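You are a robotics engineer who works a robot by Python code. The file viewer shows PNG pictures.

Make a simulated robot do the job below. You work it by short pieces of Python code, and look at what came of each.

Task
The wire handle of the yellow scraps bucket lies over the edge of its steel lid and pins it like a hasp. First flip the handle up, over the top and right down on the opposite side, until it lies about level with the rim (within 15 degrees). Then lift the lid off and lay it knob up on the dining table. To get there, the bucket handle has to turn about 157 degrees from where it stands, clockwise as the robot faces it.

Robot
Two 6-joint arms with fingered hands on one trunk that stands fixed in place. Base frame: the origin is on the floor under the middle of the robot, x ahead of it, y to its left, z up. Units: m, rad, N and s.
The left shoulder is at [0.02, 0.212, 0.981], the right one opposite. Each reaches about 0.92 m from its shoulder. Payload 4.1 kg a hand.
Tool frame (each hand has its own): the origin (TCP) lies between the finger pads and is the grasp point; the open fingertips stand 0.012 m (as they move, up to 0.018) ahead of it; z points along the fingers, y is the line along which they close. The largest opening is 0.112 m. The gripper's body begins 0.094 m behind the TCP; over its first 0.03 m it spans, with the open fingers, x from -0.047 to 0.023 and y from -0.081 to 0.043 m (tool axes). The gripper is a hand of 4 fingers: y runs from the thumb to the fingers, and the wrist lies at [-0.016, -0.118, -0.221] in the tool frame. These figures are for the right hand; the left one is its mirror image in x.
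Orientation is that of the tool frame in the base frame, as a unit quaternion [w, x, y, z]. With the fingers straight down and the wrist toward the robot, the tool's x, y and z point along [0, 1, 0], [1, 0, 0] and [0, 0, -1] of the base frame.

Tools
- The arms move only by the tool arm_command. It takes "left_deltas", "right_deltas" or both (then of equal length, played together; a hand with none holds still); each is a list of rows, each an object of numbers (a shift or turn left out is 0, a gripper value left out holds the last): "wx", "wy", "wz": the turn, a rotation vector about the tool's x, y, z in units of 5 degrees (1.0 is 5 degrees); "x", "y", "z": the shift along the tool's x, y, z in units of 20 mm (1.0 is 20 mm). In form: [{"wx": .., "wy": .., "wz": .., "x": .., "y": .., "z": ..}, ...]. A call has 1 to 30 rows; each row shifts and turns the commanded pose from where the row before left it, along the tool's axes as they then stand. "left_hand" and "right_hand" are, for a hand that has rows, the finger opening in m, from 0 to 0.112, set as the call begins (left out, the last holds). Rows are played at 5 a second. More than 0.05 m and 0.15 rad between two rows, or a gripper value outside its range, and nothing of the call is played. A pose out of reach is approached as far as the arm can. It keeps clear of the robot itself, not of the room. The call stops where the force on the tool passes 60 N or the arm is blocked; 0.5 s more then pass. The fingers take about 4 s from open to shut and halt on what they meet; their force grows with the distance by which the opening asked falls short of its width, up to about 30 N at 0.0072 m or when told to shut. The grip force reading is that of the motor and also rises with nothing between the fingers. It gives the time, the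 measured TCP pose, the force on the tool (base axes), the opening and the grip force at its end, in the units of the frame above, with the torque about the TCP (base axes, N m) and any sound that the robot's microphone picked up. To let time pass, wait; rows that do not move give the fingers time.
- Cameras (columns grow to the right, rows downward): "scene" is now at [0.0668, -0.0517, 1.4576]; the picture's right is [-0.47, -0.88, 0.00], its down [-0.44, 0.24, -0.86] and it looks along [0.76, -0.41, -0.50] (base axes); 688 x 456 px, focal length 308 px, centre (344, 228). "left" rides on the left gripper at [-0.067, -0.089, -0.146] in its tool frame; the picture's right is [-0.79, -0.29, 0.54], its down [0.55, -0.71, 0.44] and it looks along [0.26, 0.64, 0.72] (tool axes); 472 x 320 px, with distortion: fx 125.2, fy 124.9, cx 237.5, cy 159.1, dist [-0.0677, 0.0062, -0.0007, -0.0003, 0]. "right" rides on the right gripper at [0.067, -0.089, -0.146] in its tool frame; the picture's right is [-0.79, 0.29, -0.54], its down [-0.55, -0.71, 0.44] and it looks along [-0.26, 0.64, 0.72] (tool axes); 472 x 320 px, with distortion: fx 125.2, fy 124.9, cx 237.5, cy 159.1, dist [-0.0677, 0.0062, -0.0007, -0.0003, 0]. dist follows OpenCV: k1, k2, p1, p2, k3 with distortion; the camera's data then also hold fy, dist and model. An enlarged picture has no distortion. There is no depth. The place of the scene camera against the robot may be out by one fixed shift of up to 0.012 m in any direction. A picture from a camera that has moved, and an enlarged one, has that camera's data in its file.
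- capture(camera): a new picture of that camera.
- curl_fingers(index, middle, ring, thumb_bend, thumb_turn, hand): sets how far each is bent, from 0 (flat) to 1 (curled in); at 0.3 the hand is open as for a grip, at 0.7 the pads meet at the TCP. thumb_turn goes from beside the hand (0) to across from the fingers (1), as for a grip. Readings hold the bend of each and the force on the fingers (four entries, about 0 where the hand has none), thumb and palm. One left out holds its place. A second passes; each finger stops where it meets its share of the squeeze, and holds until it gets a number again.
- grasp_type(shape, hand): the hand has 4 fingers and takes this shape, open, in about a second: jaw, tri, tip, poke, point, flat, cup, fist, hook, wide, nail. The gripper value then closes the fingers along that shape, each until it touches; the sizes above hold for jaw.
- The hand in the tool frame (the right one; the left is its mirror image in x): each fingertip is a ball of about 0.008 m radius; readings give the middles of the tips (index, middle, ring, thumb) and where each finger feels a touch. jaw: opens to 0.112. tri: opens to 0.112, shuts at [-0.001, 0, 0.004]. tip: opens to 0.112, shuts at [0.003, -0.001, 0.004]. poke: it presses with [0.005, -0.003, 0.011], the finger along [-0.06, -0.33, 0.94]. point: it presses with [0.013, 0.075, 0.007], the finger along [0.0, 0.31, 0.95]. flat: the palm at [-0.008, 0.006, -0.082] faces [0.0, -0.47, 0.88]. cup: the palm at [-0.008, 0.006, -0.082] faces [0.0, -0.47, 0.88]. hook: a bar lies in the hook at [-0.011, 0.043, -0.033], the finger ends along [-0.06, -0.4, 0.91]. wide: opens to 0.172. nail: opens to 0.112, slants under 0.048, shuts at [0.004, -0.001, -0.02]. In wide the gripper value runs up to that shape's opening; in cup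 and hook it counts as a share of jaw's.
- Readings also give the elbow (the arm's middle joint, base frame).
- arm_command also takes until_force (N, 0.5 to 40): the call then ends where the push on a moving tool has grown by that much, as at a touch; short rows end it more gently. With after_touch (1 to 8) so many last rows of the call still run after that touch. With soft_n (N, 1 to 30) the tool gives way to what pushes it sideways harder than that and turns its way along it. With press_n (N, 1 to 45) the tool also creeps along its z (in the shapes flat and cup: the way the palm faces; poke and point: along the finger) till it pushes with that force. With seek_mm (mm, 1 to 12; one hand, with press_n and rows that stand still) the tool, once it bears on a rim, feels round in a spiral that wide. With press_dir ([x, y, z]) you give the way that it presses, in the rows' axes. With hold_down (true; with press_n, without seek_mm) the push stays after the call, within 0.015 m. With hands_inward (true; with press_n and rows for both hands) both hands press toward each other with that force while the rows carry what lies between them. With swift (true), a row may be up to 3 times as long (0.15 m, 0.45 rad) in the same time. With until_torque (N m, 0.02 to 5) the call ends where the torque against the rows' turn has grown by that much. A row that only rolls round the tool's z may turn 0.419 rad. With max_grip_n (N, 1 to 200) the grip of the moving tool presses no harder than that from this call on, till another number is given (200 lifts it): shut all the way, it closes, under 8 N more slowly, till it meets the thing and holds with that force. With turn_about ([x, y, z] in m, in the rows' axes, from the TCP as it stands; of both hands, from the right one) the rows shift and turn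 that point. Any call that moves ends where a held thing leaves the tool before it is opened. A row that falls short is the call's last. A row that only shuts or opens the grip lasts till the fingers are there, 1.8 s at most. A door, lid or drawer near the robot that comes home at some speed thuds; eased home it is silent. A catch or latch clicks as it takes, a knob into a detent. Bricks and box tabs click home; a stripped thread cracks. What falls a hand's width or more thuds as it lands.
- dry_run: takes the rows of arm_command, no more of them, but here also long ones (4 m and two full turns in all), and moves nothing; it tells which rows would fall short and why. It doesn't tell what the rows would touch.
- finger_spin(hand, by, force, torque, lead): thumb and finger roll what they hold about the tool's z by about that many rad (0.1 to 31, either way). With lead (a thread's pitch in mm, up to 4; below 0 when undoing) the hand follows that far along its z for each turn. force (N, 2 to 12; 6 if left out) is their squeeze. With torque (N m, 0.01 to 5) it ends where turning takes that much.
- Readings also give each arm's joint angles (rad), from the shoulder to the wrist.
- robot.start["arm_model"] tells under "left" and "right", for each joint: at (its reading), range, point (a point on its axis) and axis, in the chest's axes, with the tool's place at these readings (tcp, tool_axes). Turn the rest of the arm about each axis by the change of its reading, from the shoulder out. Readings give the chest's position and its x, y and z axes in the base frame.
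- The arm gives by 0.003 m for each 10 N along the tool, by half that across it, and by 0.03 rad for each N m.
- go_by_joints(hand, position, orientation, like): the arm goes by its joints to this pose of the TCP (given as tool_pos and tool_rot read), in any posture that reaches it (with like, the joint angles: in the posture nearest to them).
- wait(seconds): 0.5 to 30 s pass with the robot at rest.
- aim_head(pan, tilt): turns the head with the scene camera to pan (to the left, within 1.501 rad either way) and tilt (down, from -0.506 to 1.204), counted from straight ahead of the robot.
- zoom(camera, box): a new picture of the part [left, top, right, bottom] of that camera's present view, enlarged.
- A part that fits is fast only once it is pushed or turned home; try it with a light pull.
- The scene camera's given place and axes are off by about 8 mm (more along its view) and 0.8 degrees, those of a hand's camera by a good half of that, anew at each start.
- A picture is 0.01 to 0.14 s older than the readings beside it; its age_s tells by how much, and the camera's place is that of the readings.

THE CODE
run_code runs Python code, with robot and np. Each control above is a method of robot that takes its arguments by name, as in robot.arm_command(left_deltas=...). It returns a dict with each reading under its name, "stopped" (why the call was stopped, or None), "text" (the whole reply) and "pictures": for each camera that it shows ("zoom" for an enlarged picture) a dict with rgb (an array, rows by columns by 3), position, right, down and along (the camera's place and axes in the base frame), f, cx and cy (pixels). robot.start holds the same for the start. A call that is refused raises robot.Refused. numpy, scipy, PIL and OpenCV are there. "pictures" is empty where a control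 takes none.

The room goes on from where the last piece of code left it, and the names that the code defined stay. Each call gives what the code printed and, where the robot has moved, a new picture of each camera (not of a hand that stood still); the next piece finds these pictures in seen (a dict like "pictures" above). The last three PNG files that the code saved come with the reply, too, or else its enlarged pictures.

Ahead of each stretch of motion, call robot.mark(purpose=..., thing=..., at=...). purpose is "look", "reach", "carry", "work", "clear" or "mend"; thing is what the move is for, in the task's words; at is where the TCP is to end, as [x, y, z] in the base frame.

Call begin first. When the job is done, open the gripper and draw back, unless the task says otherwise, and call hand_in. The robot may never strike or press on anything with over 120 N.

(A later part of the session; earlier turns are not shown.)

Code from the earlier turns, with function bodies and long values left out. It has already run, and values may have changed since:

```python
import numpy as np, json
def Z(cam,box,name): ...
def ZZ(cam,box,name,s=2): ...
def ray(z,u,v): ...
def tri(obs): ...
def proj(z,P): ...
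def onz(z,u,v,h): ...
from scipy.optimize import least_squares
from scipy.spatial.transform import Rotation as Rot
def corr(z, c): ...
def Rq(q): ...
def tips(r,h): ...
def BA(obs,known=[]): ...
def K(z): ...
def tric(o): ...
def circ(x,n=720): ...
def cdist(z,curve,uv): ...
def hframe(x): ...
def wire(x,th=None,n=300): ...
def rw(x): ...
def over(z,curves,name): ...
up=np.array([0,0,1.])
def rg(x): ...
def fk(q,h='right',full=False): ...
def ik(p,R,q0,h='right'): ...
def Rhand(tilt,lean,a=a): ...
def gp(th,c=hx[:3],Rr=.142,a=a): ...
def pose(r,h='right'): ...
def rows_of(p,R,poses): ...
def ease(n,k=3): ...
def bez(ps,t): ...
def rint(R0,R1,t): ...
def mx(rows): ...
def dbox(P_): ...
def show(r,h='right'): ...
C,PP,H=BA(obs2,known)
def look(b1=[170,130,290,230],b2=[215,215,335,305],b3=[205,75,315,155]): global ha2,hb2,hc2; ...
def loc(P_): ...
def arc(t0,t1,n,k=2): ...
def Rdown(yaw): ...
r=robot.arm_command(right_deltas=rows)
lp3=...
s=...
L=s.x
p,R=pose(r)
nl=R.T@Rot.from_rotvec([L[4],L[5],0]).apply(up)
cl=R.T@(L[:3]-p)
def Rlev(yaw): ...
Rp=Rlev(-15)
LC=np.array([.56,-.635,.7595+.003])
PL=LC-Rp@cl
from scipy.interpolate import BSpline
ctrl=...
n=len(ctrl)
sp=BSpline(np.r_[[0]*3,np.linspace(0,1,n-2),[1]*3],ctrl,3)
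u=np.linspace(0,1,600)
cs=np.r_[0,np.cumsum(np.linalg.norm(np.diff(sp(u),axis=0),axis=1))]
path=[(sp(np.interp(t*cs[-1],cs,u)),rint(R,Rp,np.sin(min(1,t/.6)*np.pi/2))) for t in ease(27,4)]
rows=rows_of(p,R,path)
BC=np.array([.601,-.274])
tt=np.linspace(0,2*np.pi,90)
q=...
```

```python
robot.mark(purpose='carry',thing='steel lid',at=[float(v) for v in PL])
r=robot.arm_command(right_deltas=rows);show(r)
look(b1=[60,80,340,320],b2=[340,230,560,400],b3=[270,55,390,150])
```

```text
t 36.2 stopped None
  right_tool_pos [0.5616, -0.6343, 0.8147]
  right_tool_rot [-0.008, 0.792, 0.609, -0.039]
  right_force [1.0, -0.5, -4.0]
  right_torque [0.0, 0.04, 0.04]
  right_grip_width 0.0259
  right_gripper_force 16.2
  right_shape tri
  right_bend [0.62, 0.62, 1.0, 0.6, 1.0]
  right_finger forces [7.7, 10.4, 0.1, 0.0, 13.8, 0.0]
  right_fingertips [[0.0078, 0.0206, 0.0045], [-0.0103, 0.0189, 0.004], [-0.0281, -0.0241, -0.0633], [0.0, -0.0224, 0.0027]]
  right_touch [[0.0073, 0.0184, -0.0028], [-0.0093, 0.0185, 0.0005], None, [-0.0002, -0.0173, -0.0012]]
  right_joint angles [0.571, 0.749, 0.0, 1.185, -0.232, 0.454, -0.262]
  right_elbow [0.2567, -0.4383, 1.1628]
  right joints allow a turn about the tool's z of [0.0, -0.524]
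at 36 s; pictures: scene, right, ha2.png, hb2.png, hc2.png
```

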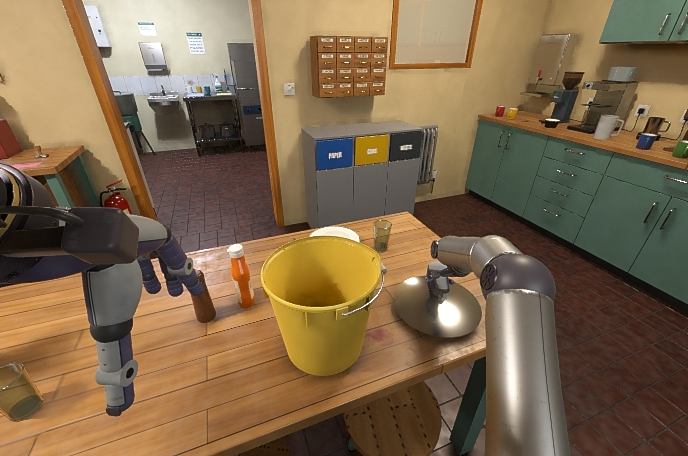

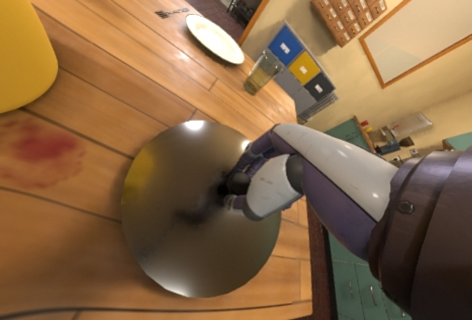

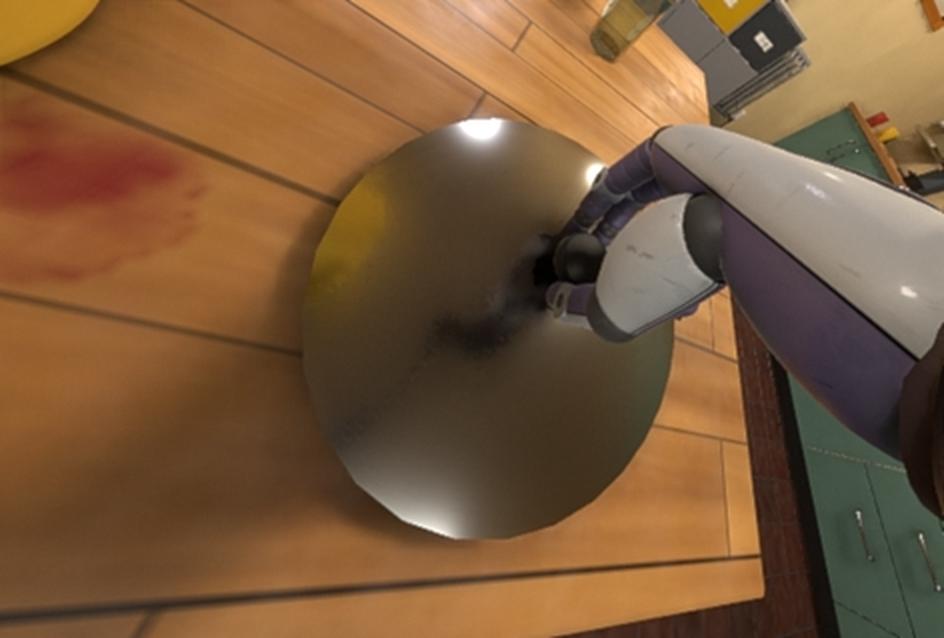

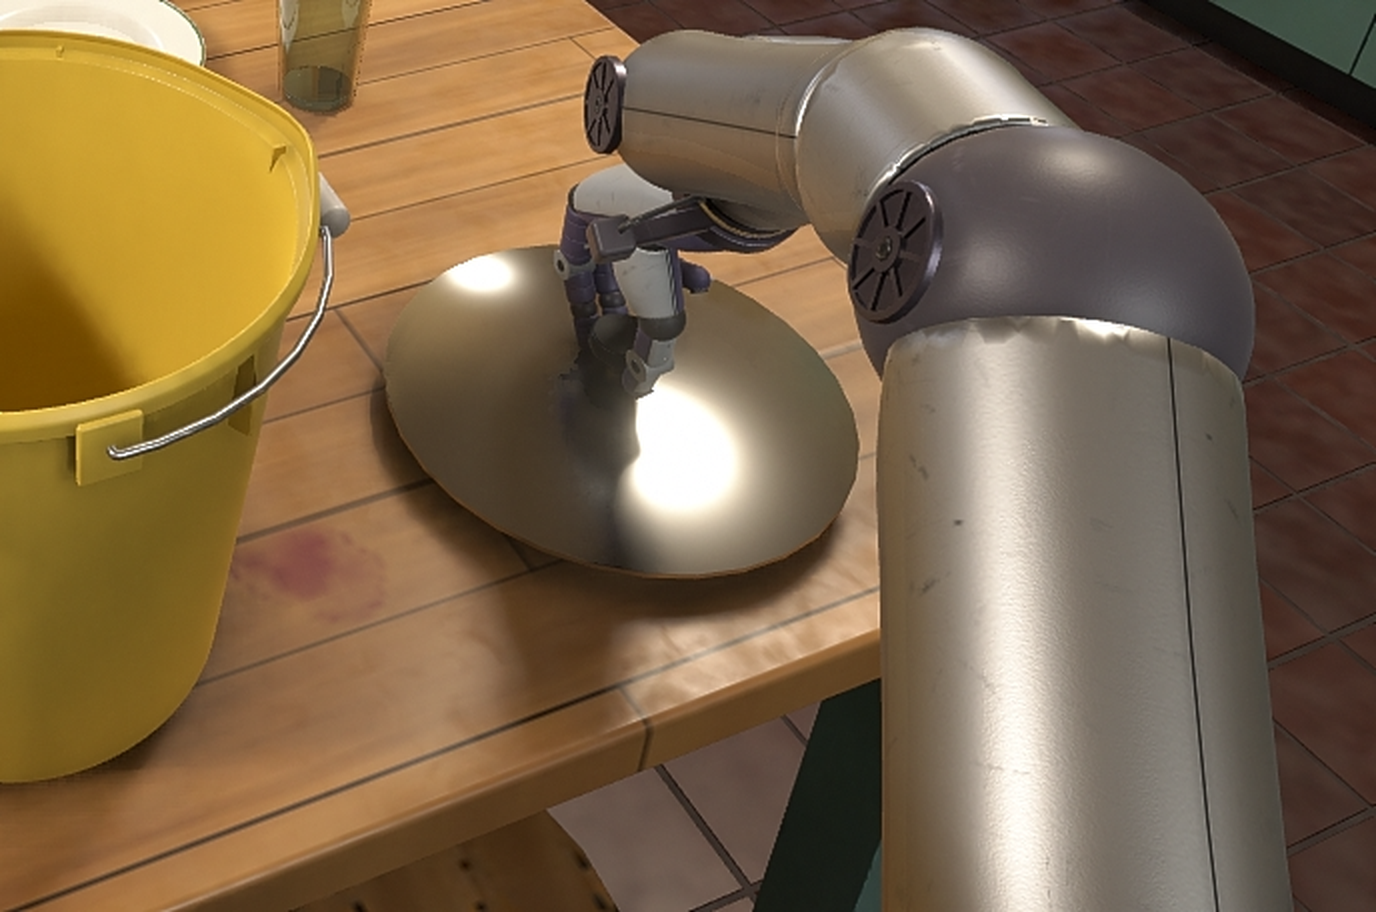

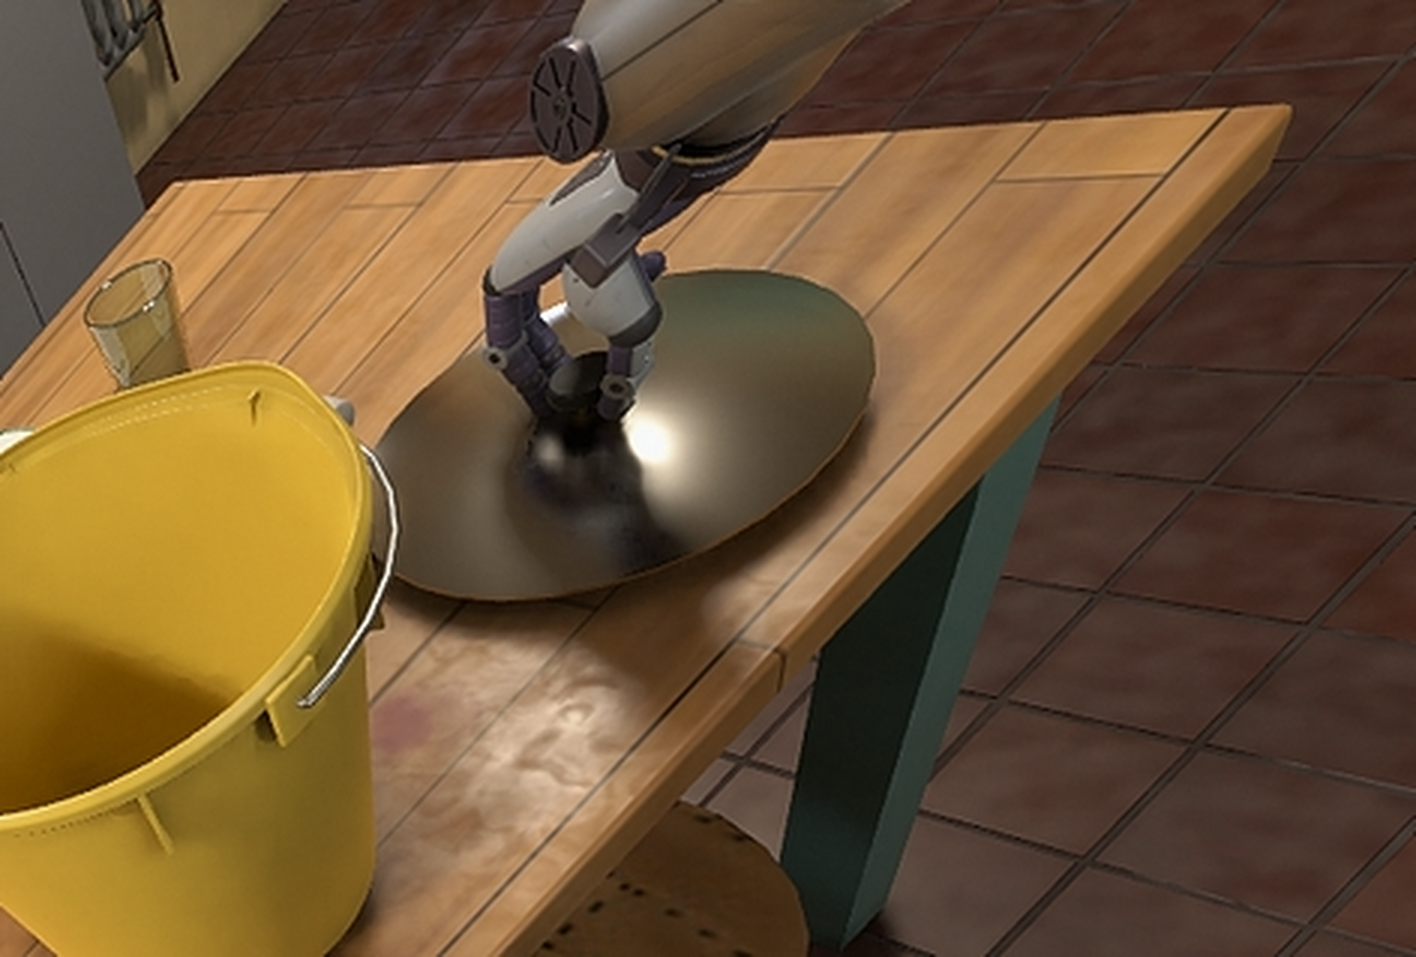

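```python
p,R=pose(r)
dz=np.cumsum([.004,.004,.003,.003]+[.002]*9)
rows=rows_of(p,R,[(p-up*d_,Rp) for d_ in dz])
print(robot.dry_run(right_deltas=rows)['text'])
r=robot.arm_command(right_deltas=rows,until_force=3.5);show(r)
look(b1=[60,80,340,320],b2=[370,250,510,360],b3=[290,70,370,130])
```

```text
every row is in reach
right fingertips at the last pose, as now bent (base frame): [[0.583, -0.63, 0.777], [0.577, -0.648, 0.778], [0.535, -0.651, 0.848], [0.54, -0.627, 0.78]]
t 38.6 stopped stopped in row 10 (right hand): the force on the tool changed by as much as was asked; the commanded pose now lies on the row's line, as far along as the tool got
  right_tool_pos [0.5603, -0.6334, 0.7935]
  right_tool_rot [-0.007, 0.791, 0.61, -0.038]
  right_force [-0.5, 0.6, -2.3]
  right_torque [0.07, -0.01, 0.03]
  right_grip_width 0.0246
  right_gripper_force 16.5
  right_shape tri
  right_bend [0.62, 0.62, 1.0, 0.61, 1.0]
  right_finger forces [9.6, 9.7, 0.0, 0.1, 14.2, 0.0]
  right_fingertips [[0.0078, 0.0186, 0.0043], [-0.0103, 0.0189, 0.004], [-0.0281, -0.0241, -0.0633], [0.0, -0.0224, 0.0027]]
  right_touch [[0.0081, 0.0184, 0.001], [-0.0092, 0.0176, -0.0003], None, [0.0001, -0.0182, -0.0016]]
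  right_joint angles [0.579, 0.773, 0.0, 1.206, -0.239, 0.408, -0.258]
  right_elbow [0.2581, -0.4414, 1.1538]
  right joints allow a turn about the tool's z of [0.0, -0.524]
  stopped in row 10 (right hand) the force on the tool changed by as much as was asked; the commanded pose now lies on the row's line, as far along as the tool got
at 39 s; pictures: scene, right, ha2.png, hb2.png, hc2.png
```

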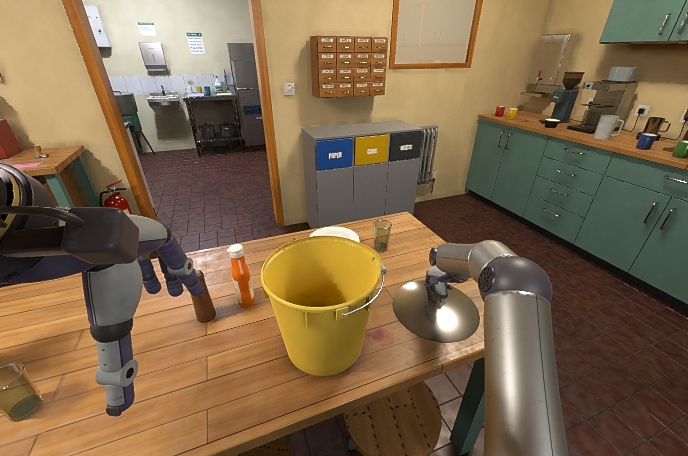

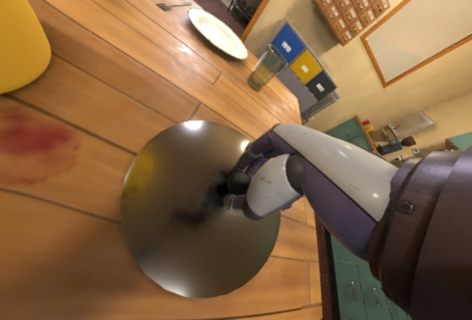

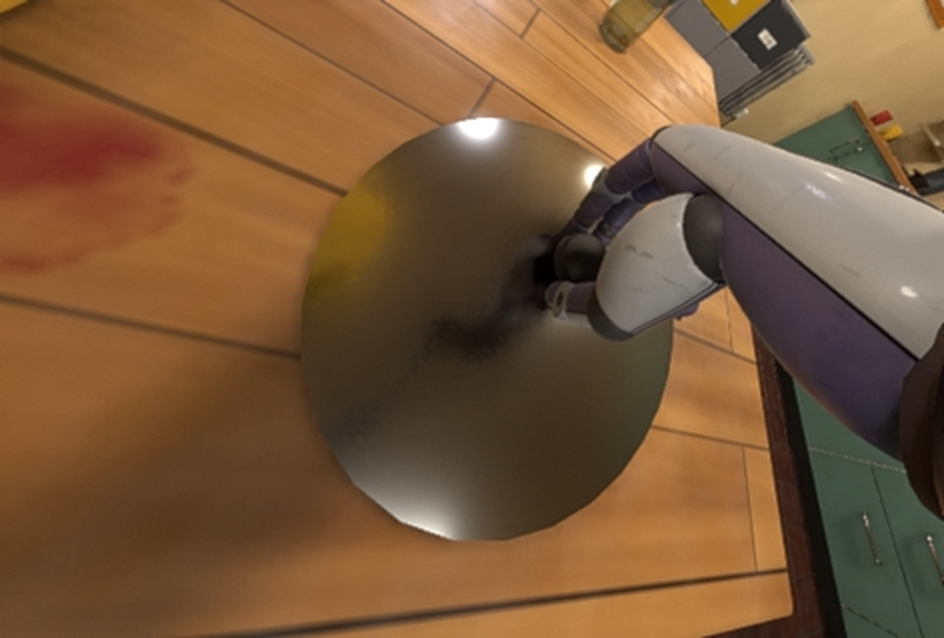

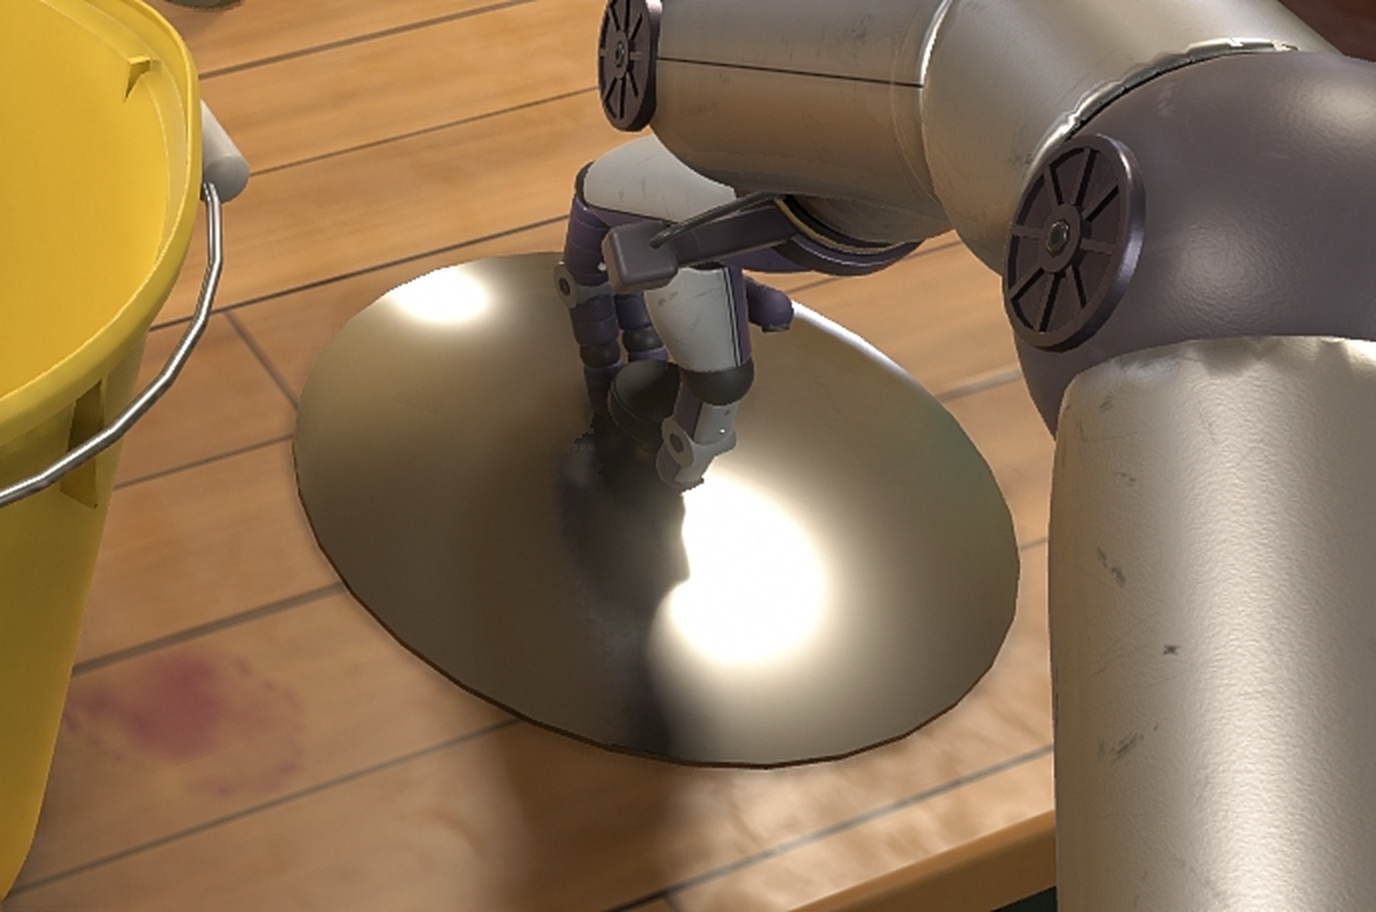

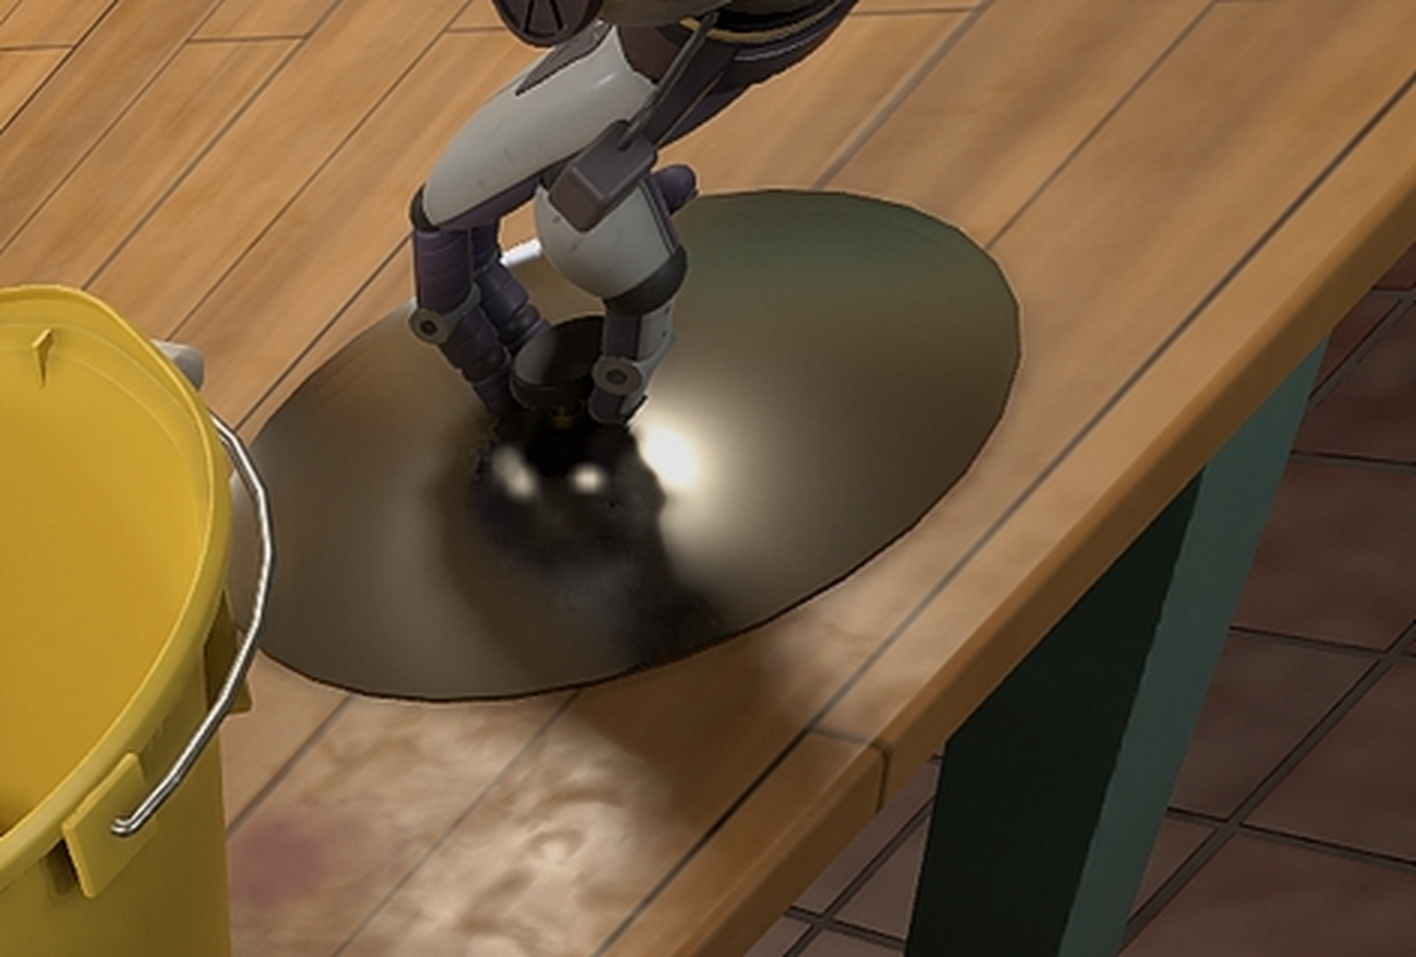

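```python
p,R=pose(r)
END=np.array([.49,-.63,.98])
robot.mark(purpose='clear',thing='steel lid',at=[float(v) for v in END])
r=robot.arm_command(right_deltas=[{}],right_hand=0.06);print(r['right_grip_width'],r['right_finger forces'],r['stopped'])
if r['right_grip_width']>.047:
    p,R=pose(r)
    rows=rows_of(p,R,[(bez([p,p+up*.12,END],t),R) for t in ease(10,3)])
    r=robot.arm_command(right_deltas=rows,right_hand=0.112)
show(r)
look(b1=[20,20,340,320],b2=[245,215,500,385],b3=[225,60,385,170])
```

```text
0.0604 [0.2, 0.0, 0.0, 0.0, 0.1, 0.0] None
t 42.6 stopped None
  right_tool_pos [0.4921, -0.6302, 0.9779]
  right_tool_rot [-0.006, 0.792, 0.609, -0.038]
  right_force [0.2, 0.6, 0.2]
  right_torque [0.0, 0.0, 0.01]
  right_grip_width 0.1072
  right_gripper_force 0.1
  right_shape tri
  right_bend [0.3, 0.3, 0.94, 0.33, 0.98]
  right_finger forces [0.0, 0.1, 0.0, 0.1, 0.0, 0.0]
  right_fingertips [[0.0112, 0.0629, 0.004], [-0.0112, 0.0642, 0.0043], [-0.0261, -0.021, -0.044], [-0.0003, -0.0644, 0.0021]]
  right_joint angles [0.543, 0.417, 0.0, 1.241, -0.182, 0.728, -0.318]
  right_elbow [0.1781, -0.415, 1.2544]
  right joints allow a turn about the tool's z of [1.92, -0.698]
at 43 s; pictures: scene, right, ha2.png, hb2.png, hc2.png
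```

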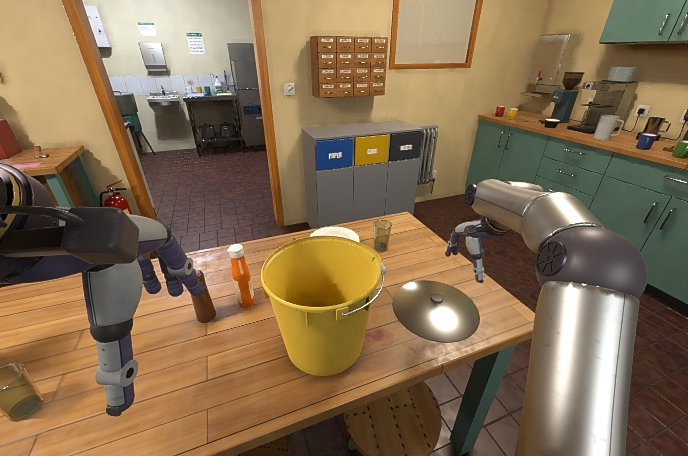

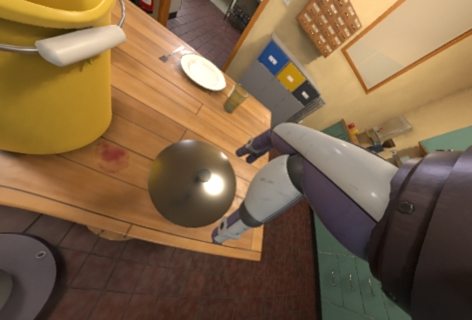

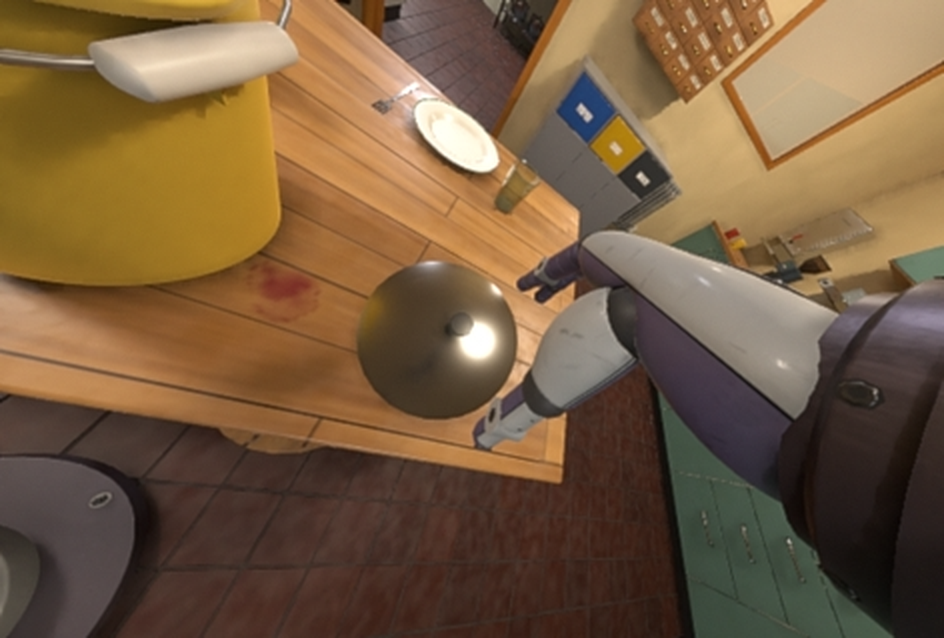

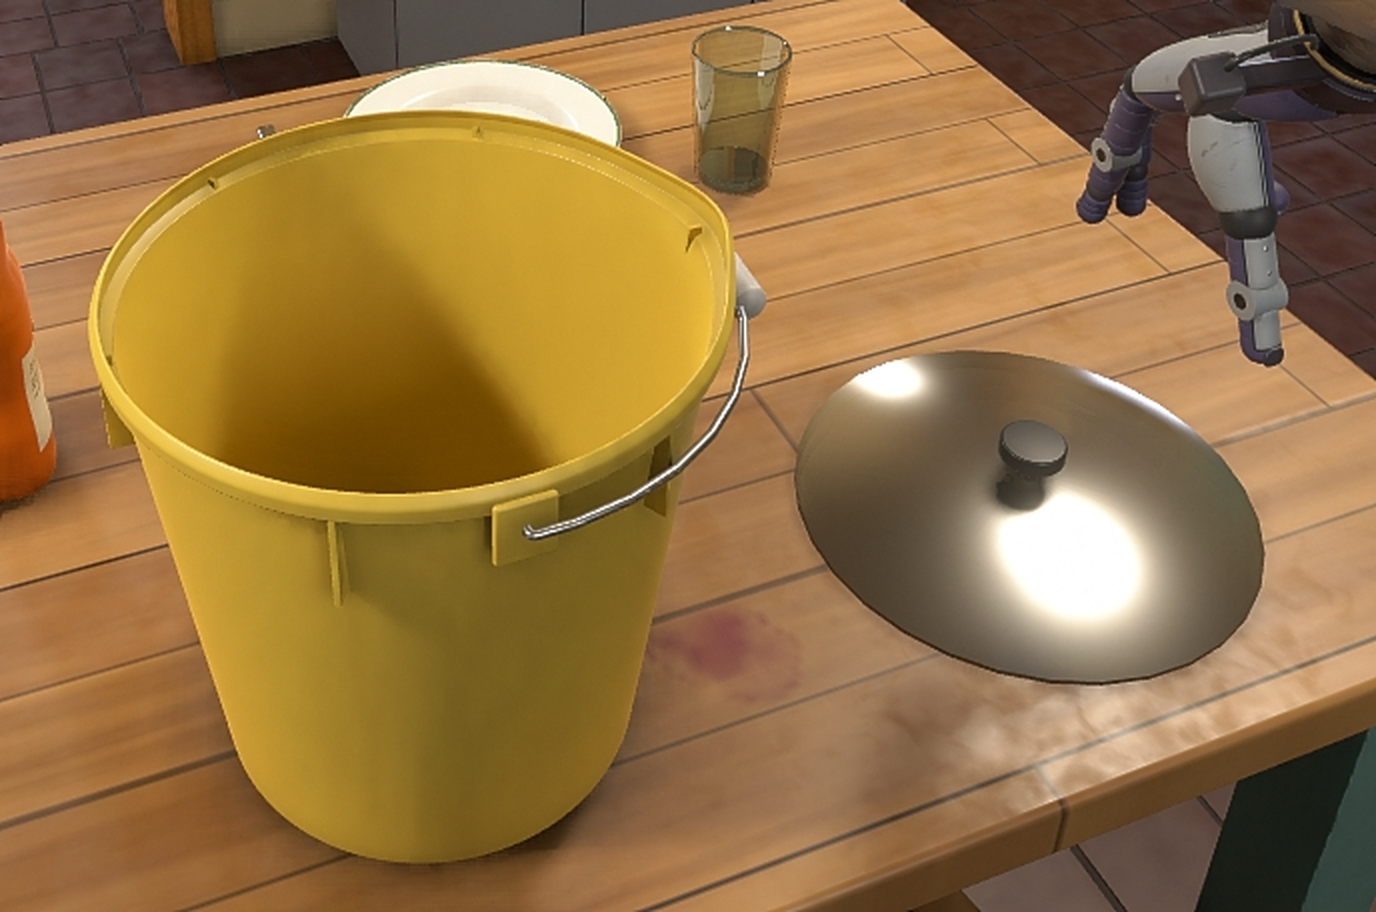

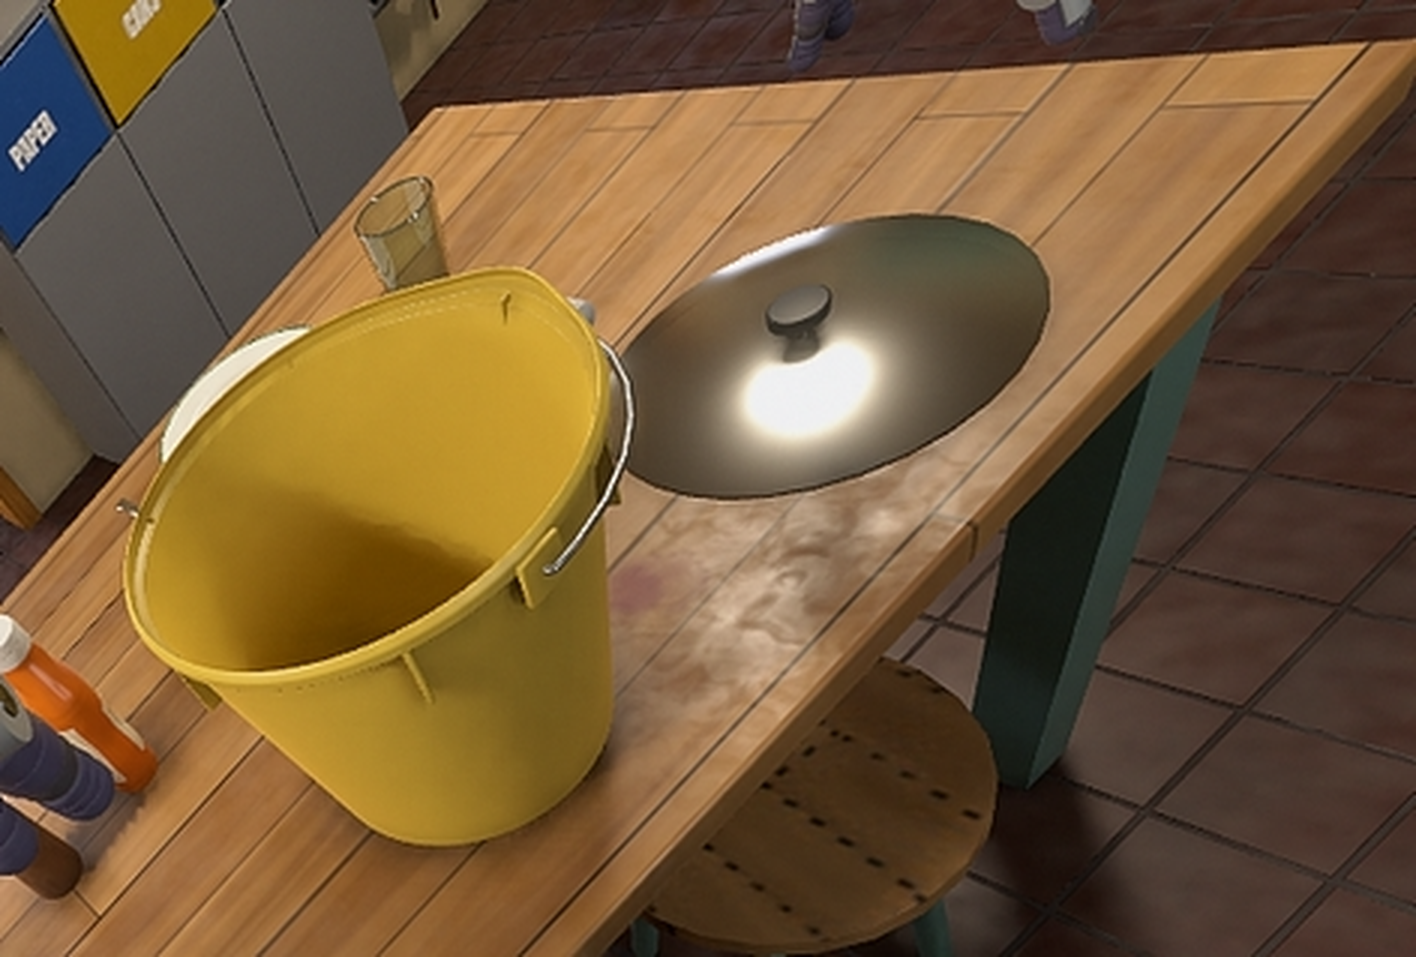

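```python
x,e=tric([(hb2,741,310),(ha2,95,63)]);pv,_=tric([(hb2,530,533),(hc2,548,571)])
print(x,e,'angle above level',np.degrees(np.arcsin((x[2]-pv[2])/.139)),'pivot shift',pv-PP['pivot'])
print('knob',tric([(hb2,1034,441),(hc2,798,305),(ha2,462,323)]))
```

```text
[ 0.5415 -0.4062  0.9986] [0.0005, 0.0005] angle above level -1.5179528379975953 pivot shift [ 0.0032 -0.0049 -0.0038]
knob (array([ 0.5592, -0.6338,  0.8078]), [0.001, 0.0007, 0.0015])
at 43 s; pictures: none, as the robot has not moved
```

Request:
hand_in()

```text
Handed in.
```

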